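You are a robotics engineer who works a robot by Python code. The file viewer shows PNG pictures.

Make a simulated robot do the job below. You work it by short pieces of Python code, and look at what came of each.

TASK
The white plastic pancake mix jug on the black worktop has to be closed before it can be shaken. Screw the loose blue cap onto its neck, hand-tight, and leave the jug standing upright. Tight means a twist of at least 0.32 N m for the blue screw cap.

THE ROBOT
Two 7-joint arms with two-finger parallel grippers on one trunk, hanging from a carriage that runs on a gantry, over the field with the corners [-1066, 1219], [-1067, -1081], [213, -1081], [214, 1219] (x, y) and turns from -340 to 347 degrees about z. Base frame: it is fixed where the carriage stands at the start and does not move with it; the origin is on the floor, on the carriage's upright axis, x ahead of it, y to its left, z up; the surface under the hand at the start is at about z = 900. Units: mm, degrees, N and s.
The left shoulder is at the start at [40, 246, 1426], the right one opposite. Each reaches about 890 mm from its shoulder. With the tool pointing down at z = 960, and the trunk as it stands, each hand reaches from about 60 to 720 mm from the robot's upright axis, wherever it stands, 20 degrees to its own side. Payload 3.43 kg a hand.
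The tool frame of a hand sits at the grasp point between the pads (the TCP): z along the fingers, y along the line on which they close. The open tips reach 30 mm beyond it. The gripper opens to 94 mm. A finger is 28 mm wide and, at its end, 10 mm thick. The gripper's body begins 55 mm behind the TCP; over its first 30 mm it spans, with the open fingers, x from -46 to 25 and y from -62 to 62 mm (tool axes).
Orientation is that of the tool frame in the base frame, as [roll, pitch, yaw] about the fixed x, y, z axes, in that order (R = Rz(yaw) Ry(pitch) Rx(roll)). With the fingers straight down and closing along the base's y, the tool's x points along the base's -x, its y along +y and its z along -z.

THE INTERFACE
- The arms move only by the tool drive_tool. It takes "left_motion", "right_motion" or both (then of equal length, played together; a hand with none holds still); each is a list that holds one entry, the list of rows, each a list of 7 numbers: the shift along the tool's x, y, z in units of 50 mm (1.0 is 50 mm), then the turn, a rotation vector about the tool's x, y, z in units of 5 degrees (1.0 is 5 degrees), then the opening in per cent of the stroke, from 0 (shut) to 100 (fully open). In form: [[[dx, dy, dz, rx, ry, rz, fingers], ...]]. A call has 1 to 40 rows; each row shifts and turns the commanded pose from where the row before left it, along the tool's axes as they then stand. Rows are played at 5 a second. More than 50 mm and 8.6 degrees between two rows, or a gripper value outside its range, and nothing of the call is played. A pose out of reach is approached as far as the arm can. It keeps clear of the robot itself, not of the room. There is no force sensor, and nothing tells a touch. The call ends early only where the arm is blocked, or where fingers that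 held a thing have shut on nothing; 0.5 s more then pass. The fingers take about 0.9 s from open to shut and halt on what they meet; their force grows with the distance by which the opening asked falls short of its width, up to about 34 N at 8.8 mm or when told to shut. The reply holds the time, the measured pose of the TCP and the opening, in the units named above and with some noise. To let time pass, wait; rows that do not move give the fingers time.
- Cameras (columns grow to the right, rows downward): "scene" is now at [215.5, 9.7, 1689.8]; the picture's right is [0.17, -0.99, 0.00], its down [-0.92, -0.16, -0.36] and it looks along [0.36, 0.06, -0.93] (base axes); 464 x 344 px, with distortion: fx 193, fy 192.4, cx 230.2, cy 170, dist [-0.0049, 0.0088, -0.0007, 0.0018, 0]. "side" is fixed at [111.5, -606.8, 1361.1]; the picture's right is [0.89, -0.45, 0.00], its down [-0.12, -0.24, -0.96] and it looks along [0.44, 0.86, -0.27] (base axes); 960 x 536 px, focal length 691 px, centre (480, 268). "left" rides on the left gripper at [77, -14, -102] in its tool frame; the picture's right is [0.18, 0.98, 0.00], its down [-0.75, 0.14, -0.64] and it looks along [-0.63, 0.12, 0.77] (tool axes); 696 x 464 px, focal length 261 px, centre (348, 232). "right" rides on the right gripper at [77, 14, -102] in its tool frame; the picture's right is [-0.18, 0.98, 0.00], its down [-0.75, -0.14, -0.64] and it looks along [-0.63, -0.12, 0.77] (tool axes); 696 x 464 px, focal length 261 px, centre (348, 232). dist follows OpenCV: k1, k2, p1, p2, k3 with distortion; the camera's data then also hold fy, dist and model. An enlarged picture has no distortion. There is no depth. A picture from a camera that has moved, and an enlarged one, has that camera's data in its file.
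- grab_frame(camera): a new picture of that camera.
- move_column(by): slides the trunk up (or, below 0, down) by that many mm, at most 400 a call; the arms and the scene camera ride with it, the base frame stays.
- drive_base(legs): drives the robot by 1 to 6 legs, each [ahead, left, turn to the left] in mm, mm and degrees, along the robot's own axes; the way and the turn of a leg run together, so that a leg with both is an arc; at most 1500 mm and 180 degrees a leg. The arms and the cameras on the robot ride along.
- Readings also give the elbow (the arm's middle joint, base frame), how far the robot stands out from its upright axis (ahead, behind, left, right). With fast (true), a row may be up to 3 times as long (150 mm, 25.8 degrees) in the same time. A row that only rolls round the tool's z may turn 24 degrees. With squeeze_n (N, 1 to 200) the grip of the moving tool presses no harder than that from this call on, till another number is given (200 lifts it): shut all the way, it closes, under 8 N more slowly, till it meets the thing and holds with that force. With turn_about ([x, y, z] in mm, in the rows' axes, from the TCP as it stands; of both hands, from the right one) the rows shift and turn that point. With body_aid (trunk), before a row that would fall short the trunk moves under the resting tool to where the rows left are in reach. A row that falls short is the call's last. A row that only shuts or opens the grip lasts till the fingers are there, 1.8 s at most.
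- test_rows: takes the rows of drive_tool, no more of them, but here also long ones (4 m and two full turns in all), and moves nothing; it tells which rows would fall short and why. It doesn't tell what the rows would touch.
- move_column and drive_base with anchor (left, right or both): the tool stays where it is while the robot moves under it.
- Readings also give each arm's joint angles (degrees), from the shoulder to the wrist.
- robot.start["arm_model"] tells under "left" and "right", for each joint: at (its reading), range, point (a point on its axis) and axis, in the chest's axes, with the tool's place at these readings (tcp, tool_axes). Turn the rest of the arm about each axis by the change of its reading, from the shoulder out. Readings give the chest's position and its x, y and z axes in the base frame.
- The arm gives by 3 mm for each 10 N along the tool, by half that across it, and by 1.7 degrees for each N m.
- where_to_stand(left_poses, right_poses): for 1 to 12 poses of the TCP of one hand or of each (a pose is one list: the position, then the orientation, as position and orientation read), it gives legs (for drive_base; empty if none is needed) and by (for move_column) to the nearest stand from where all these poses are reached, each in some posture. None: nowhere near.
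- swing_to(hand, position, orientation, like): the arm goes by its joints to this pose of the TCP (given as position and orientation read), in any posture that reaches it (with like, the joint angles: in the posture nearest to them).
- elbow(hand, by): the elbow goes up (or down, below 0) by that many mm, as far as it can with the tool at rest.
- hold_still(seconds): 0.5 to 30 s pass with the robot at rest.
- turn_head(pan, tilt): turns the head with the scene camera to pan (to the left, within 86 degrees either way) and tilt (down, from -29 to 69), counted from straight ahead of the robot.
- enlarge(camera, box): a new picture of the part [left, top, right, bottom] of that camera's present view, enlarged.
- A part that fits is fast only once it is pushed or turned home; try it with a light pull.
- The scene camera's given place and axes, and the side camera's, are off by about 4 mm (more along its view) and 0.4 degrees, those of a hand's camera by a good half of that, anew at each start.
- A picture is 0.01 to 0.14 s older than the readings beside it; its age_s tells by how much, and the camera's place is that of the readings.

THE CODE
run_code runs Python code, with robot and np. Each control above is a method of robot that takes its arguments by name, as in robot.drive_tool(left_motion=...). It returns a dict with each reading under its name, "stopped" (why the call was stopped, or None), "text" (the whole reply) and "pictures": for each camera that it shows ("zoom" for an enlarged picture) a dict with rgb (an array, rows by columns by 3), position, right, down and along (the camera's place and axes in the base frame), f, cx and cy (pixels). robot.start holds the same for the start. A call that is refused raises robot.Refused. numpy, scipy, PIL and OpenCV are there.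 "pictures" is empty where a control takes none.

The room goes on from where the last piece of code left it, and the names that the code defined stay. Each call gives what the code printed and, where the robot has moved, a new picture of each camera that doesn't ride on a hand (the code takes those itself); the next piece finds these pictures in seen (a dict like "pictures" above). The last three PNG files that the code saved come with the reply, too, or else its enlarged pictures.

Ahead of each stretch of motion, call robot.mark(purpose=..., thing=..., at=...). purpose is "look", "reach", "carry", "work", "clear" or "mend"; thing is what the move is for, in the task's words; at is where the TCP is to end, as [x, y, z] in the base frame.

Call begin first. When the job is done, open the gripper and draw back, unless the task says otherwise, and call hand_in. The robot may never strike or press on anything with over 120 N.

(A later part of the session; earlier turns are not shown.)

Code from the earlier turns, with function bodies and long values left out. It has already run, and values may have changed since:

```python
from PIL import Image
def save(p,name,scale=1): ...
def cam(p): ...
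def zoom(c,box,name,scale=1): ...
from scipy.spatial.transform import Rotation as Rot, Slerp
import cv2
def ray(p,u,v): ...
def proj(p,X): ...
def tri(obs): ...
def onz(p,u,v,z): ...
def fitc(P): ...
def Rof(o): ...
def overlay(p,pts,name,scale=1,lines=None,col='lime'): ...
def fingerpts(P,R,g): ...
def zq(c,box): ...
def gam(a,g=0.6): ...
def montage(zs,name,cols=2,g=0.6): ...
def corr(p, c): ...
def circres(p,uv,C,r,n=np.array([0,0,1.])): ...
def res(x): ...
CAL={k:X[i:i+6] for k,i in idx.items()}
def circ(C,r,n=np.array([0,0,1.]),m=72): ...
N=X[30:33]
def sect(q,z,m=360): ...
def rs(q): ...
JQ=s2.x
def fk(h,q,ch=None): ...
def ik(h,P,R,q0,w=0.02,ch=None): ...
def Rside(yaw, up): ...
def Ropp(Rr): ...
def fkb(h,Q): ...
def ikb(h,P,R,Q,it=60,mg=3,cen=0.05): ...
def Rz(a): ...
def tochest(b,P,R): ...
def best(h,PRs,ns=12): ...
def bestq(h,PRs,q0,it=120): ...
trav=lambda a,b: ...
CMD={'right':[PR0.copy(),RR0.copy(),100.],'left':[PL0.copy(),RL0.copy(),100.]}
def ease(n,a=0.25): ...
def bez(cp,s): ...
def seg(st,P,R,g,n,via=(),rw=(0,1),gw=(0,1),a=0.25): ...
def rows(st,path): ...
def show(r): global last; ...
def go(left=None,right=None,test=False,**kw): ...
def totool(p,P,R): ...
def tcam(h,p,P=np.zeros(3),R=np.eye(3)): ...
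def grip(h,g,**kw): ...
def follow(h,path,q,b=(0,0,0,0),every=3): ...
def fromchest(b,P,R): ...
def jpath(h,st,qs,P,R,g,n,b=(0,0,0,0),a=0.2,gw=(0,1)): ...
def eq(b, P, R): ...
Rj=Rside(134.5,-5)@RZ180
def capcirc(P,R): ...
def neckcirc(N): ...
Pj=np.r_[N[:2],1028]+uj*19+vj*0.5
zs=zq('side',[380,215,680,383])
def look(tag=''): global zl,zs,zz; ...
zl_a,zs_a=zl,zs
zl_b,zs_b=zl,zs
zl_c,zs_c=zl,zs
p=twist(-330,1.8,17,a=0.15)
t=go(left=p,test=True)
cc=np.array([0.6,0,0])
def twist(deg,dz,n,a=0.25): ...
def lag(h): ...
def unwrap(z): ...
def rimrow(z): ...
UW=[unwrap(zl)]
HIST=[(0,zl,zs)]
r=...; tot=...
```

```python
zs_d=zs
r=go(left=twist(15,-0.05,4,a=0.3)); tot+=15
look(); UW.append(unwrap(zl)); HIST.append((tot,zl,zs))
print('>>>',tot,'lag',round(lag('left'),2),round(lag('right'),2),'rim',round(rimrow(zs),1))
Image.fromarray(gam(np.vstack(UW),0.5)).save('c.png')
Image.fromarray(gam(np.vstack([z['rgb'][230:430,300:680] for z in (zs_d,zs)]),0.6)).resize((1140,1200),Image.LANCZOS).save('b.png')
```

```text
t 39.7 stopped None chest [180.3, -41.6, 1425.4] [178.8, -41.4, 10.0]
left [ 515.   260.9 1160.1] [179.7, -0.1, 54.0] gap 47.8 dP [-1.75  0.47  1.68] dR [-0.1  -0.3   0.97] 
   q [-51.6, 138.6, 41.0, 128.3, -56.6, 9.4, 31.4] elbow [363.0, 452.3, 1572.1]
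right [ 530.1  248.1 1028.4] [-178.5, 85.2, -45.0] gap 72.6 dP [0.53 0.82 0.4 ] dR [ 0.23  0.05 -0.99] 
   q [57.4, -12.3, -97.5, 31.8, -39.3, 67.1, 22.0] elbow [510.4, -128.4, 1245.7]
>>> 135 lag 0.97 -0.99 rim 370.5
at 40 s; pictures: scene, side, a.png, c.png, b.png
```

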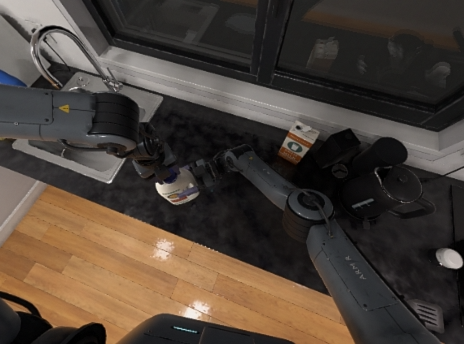

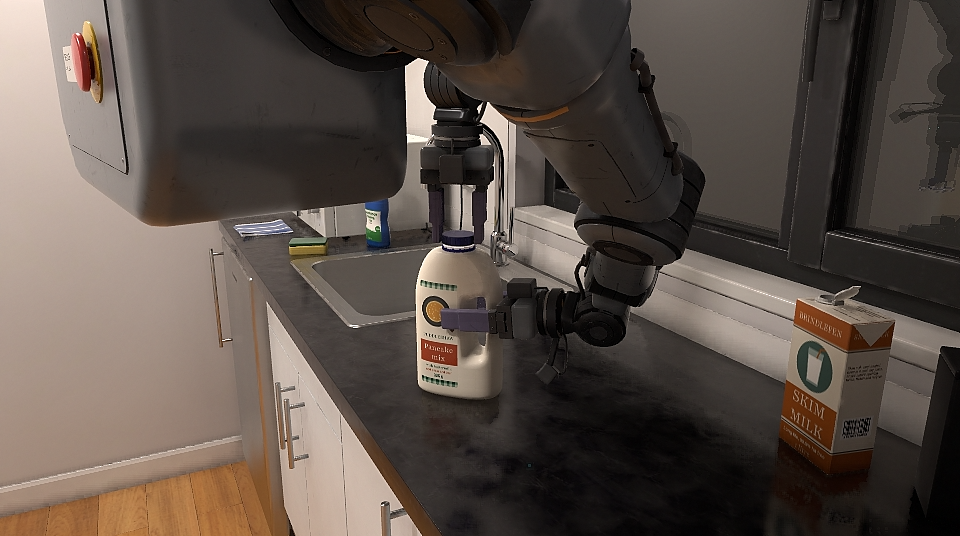

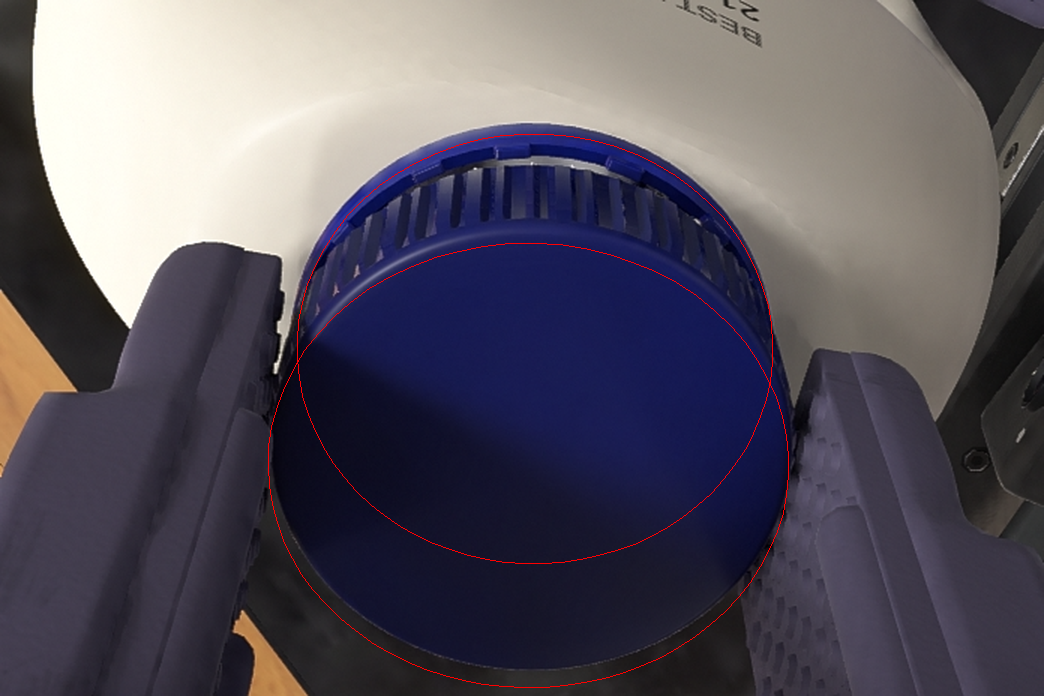

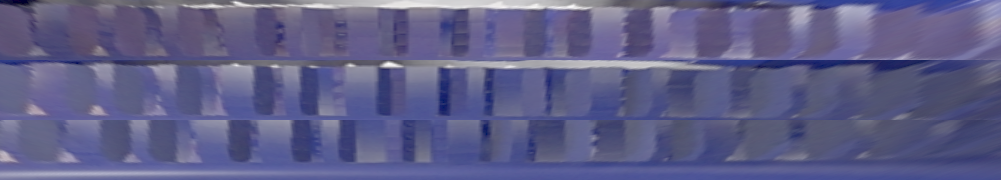

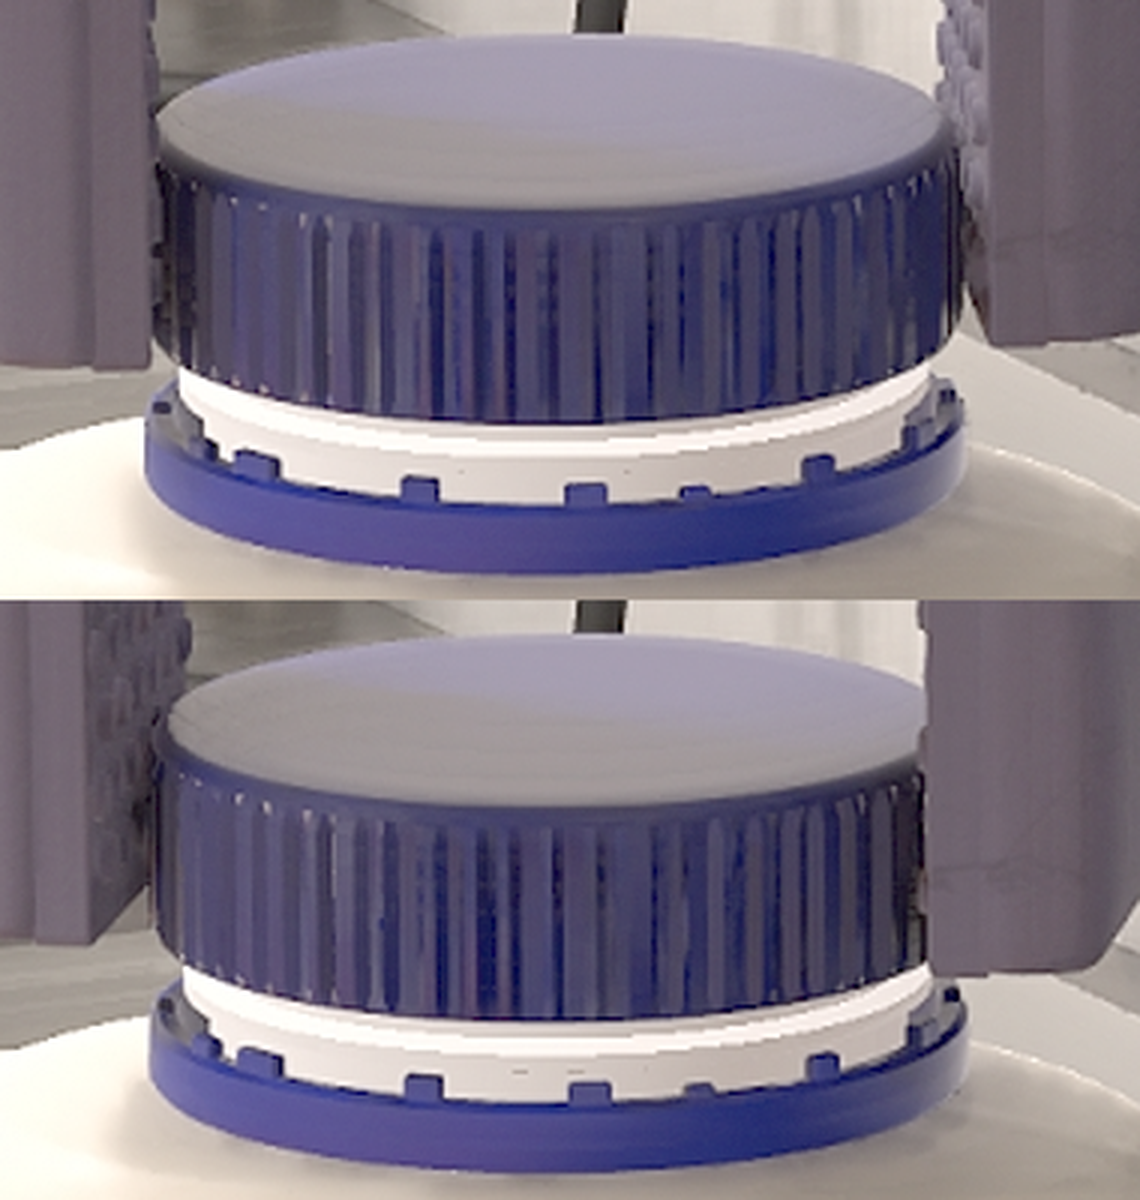

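```python
l0,r0_=lag('left'),lag('right'); zs_e=zs
Pup=CMD['left'][0]+[-15,10,100]
robot.mark(purpose='clear',thing='blue cap',at=Pup.tolist())
r=grip('left',72)
print('spring-back Nm',(l0-lag('left'))/1.7,(lag('right')-r0_)/1.7)
look(); print(rimrow(zs))
Image.fromarray(gam(np.vstack([z['rgb'][230:430,300:680] for z in (zs_e,zs)]),0.6)).resize((1140,1200),Image.LANCZOS).save('b.png')
```

```text
t 40.5 stopped None chest [180.5, -41.7, 1425.4] [178.9, -41.4, 10.0]
left [ 515.1  260.8 1160.1] [179.8, -0.1, 53.0] gap 67.9 dP [-1.65  0.37  1.68] dR [-0.04 -0.22 -0.03] 
   q [-51.5, 138.7, 40.9, 128.3, -56.5, 9.4, 30.3] elbow [363.0, 452.3, 1572.1]
right [ 530.3  246.9 1028.3] [-178.5, 84.8, -44.0] gap 72.6 dP [ 0.73 -0.38  0.3 ] dR [-0.05 -0.24  0.01] 
   q [57.9, -13.0, -99.0, 30.9, -38.9, 68.6, 22.4] elbow [509.8, -125.6, 1250.7]
spring-back Nm 0.588182490066815 0.5885028603199887
371.04540128881075
at 41 s; pictures: scene, side, a.png, c.png, b.png
```

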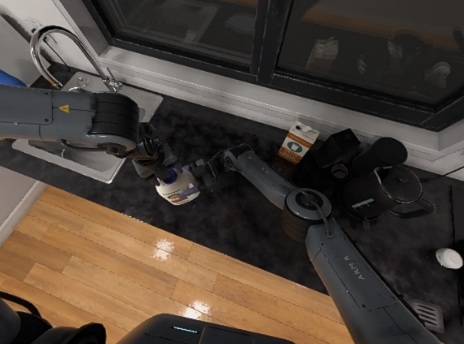

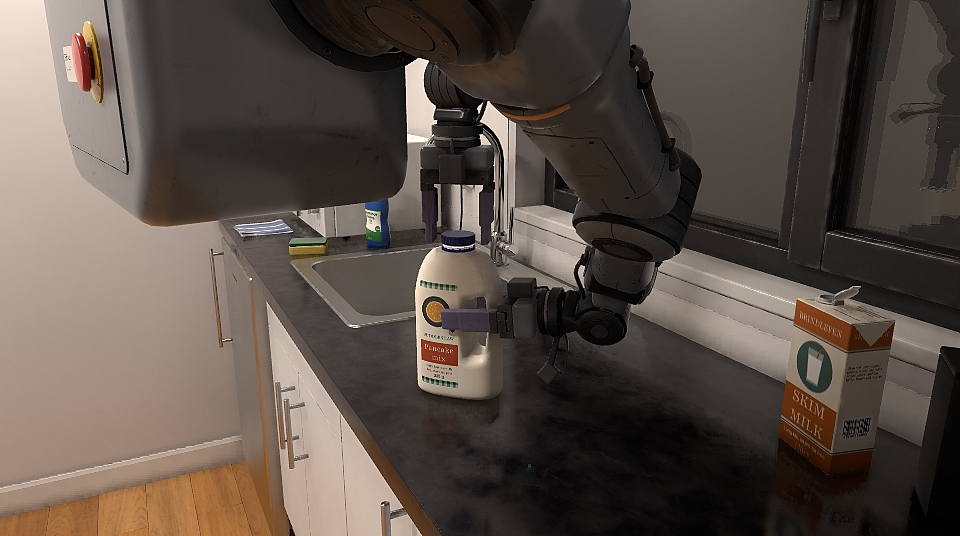

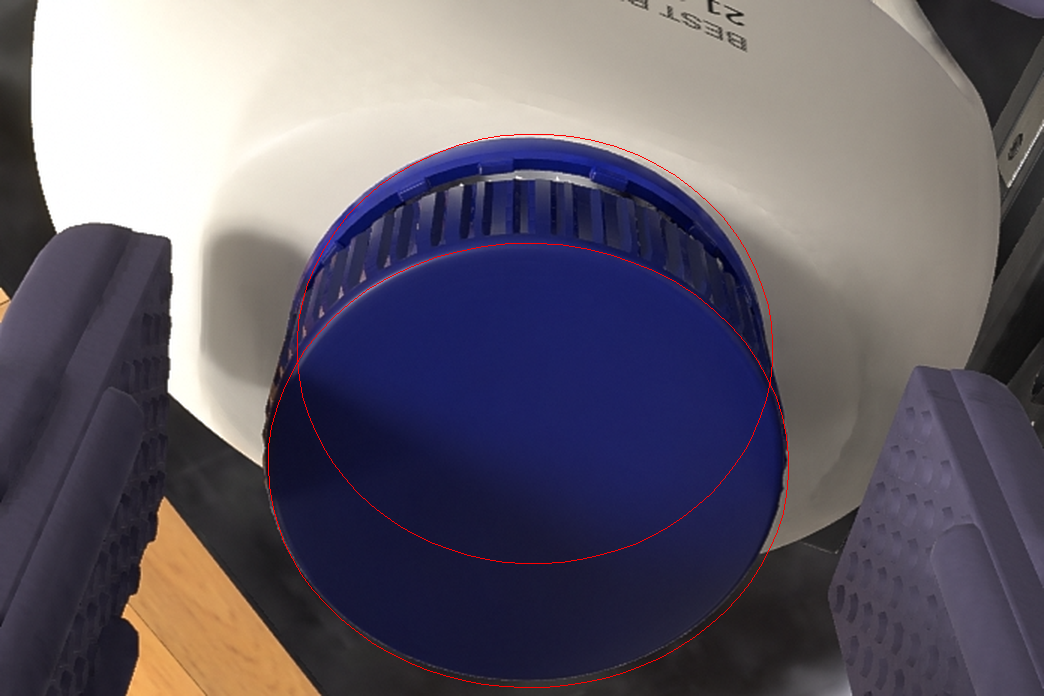

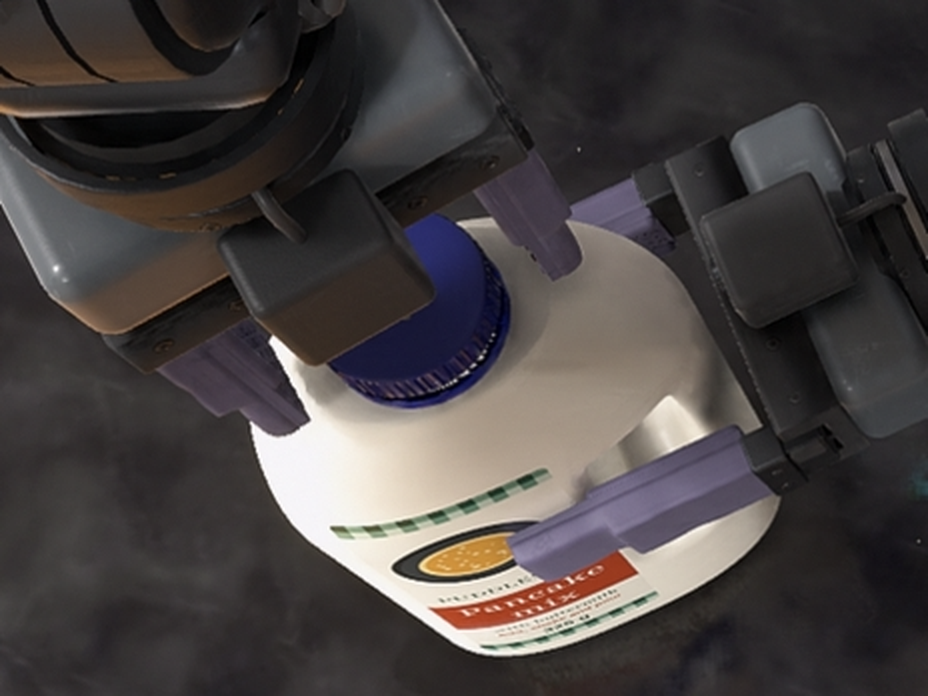

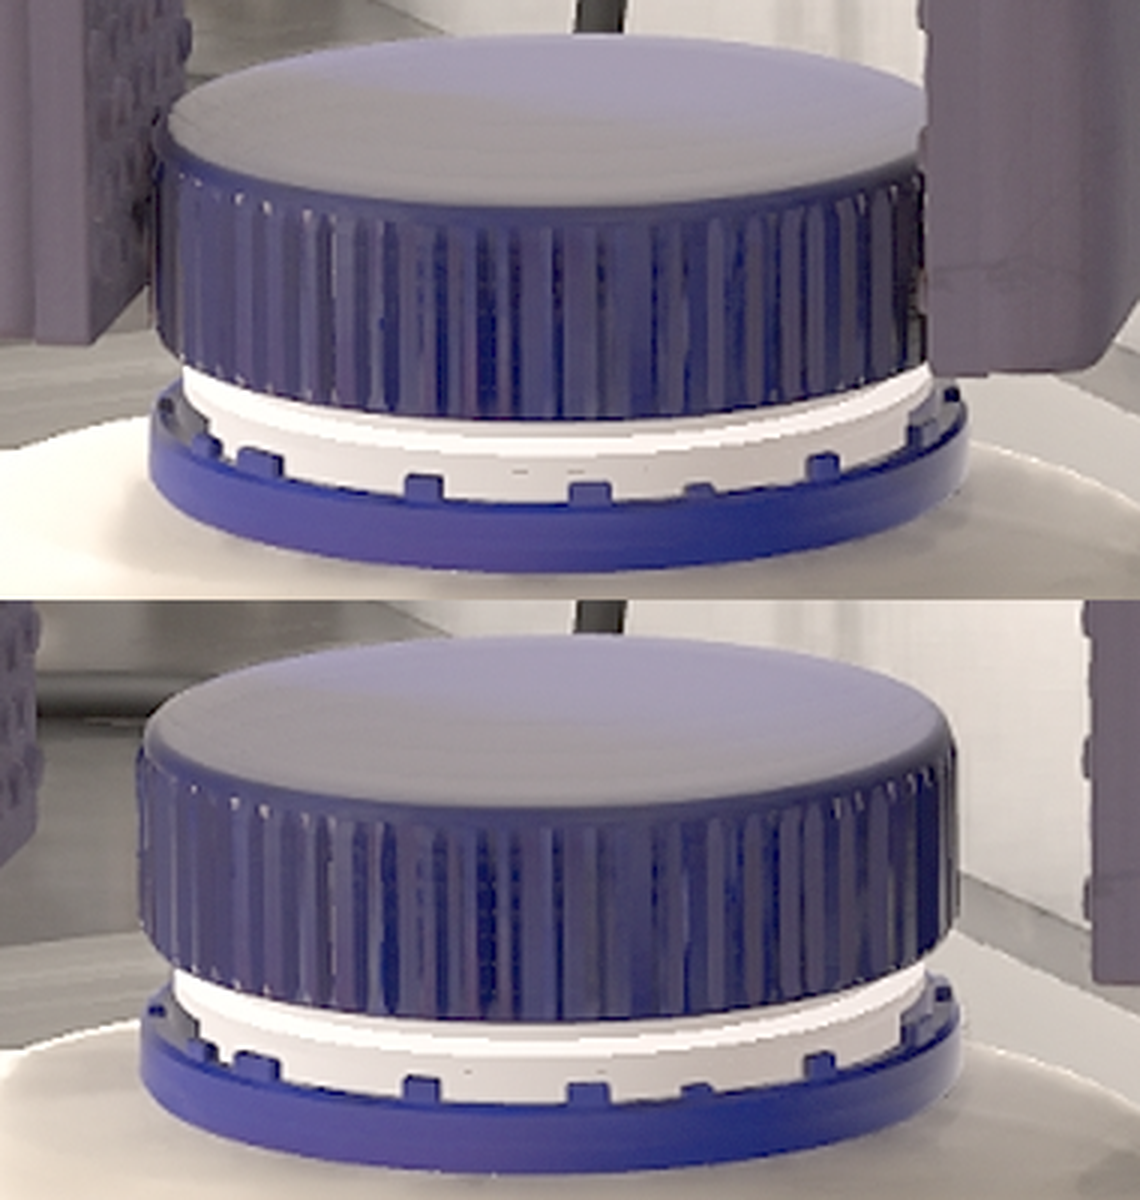

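```python
Pback=Pj-Rj[:,2]*112+[-6,-6,8]
stR=[CMD['right'][0],CMD['right'][1],100.]
pr_=seg(stR,Pback,Rj,100,10,via=[Pj-Rj[:,2]*45,Pj-Rj[:,2]*85],a=0.35)
pl_=seg(CMD['left'],Pup,CMD['left'][1],100,10,via=[CMD['left'][0]+[0,0,55]],gw=(0,0.6),a=0.35)
t=go(left=pl_,right=pr_,test=True)
assert t['text'].startswith('every')
robot.mark(purpose='clear',thing='pancake mix jug',at=Pback.tolist())
r=grip('right',100)
assert r['right_finger_gap']>90
r=go(left=pl_,right=pr_)
zf=zq('side',[300,215,640,405]); overlay(corr(zf,CAL['s']),None,'a.png',1,[sect(JQ,905),circ(N-[0,0,15],24.3)])
zf2=zq('side',[398,200,518,267]); save(zf2,'b.png'); print(rimrow(zf2))
zf3=zq('scene',[130,110,440,260]); save(zf3,'c.png',2)
```

```text
left 10 max step 13.953249388583291 0.0
right 10 max step 16.554979092406008 0.0
every row is in reach
t 41.3 stopped None chest [180.3, -41.7, 1425.4] [178.8, -41.4, 10.0]
left [ 515.   260.9 1160.1] [179.8, -0.1, 53.0] gap 67.9 dP [-1.75  0.47  1.68] dR [-0.04 -0.22 -0.03] 
   q [-51.5, 138.6, 40.9, 128.3, -56.5, 9.4, 30.3] elbow [363.0, 452.3, 1572.1]
right [ 530.   247.  1028.4] [-178.4, 85.0, -43.9] gap 93.7 dP [ 0.43 -0.28  0.4 ] dR [ 0.1  -0.1   0.01] 
   q [57.9, -13.0, -99.0, 30.9, -38.9, 68.6, 22.4] elbow [509.8, -125.6, 1250.7]
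t 43.6 stopped None chest [180.3, -41.7, 1425.5] [178.8, -41.4, 10.0]
left [ 500.8  270.3 1259.2] [179.9, 0.2, 52.9] gap 93.9 dP [-0.95 -0.13  0.78] dR [-0.22  0.04 -0.13] 
   q [-36.1, 133.5, 44.7, 131.8, -65.5, 24.3, 29.1] elbow [298.2, 463.8, 1614.4]
right [ 601.9  161.1 1046.8] [-178.5, 84.9, -44.2] gap 93.7 dP [ 0.13 -0.6   1.04] dR [ 0.02 -0.16 -0.19] 
   q [63.4, -2.5, -101.8, 35.5, -41.7, 76.8, 20.5] elbow [547.8, -182.1, 1273.0]
372.68342245989305
at 44 s; pictures: scene, side, a.png, b.png, c.png
```

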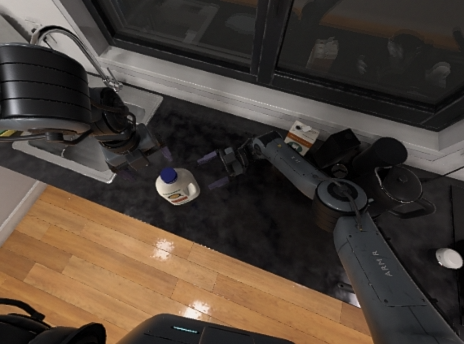

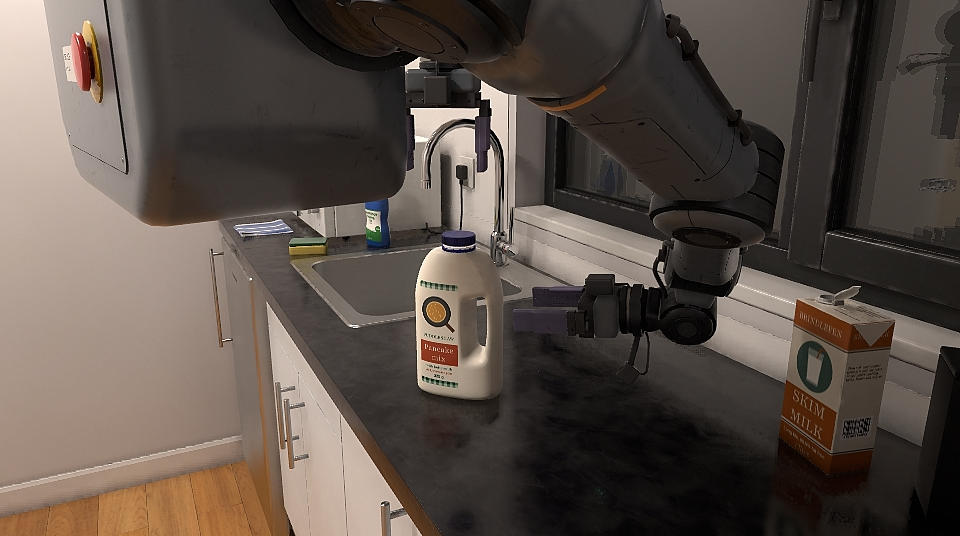

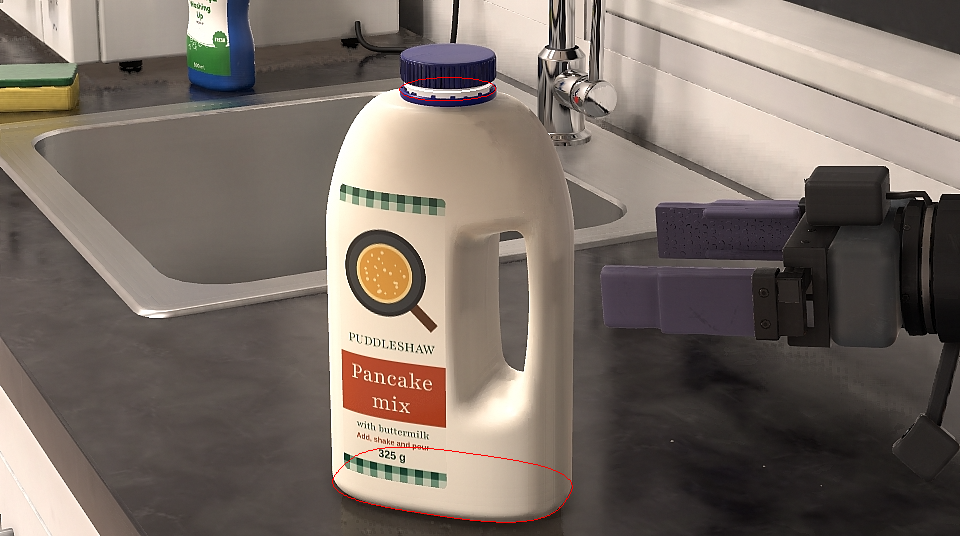

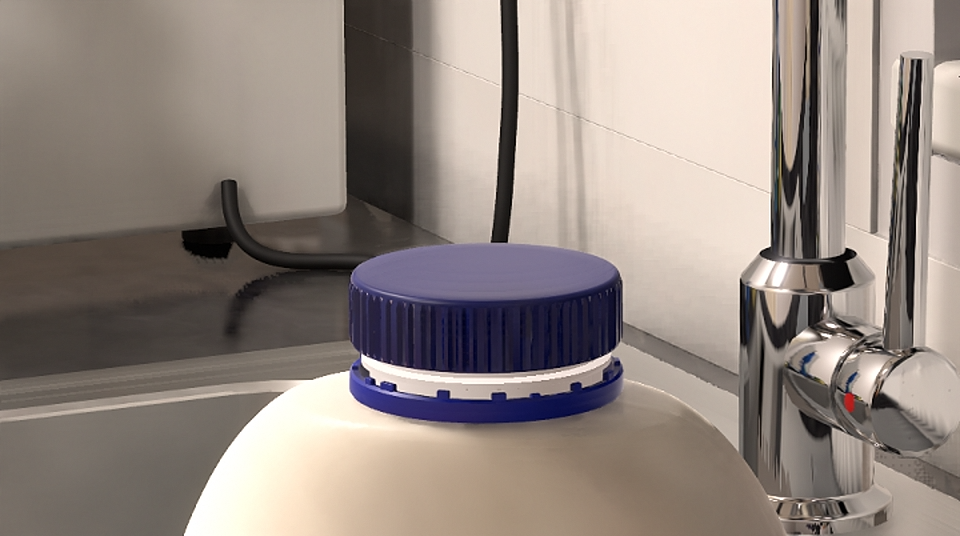

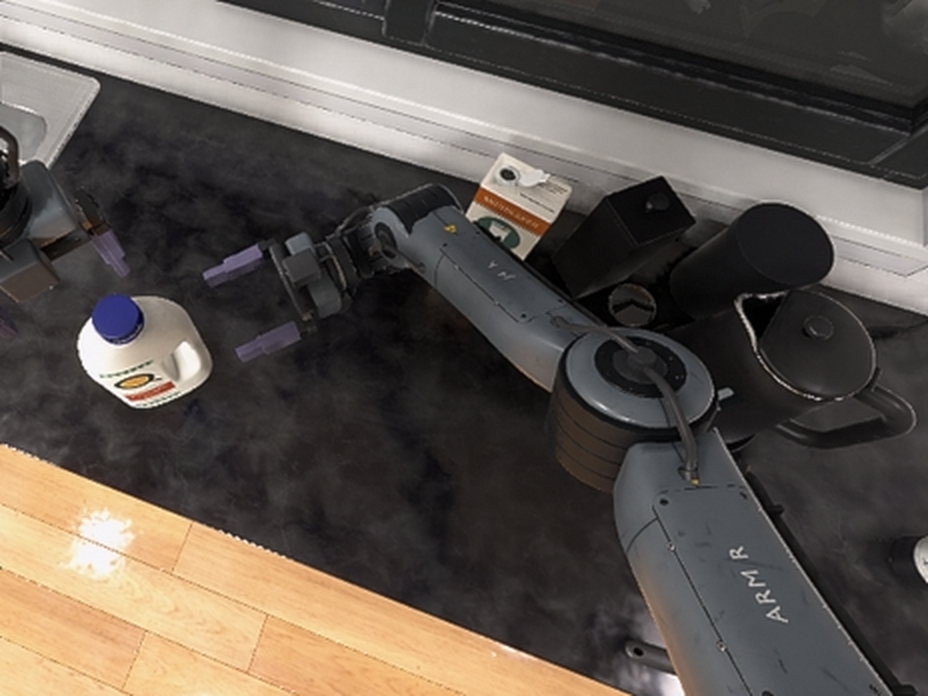

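Request:
hand_in()

```text
Handed in.
```

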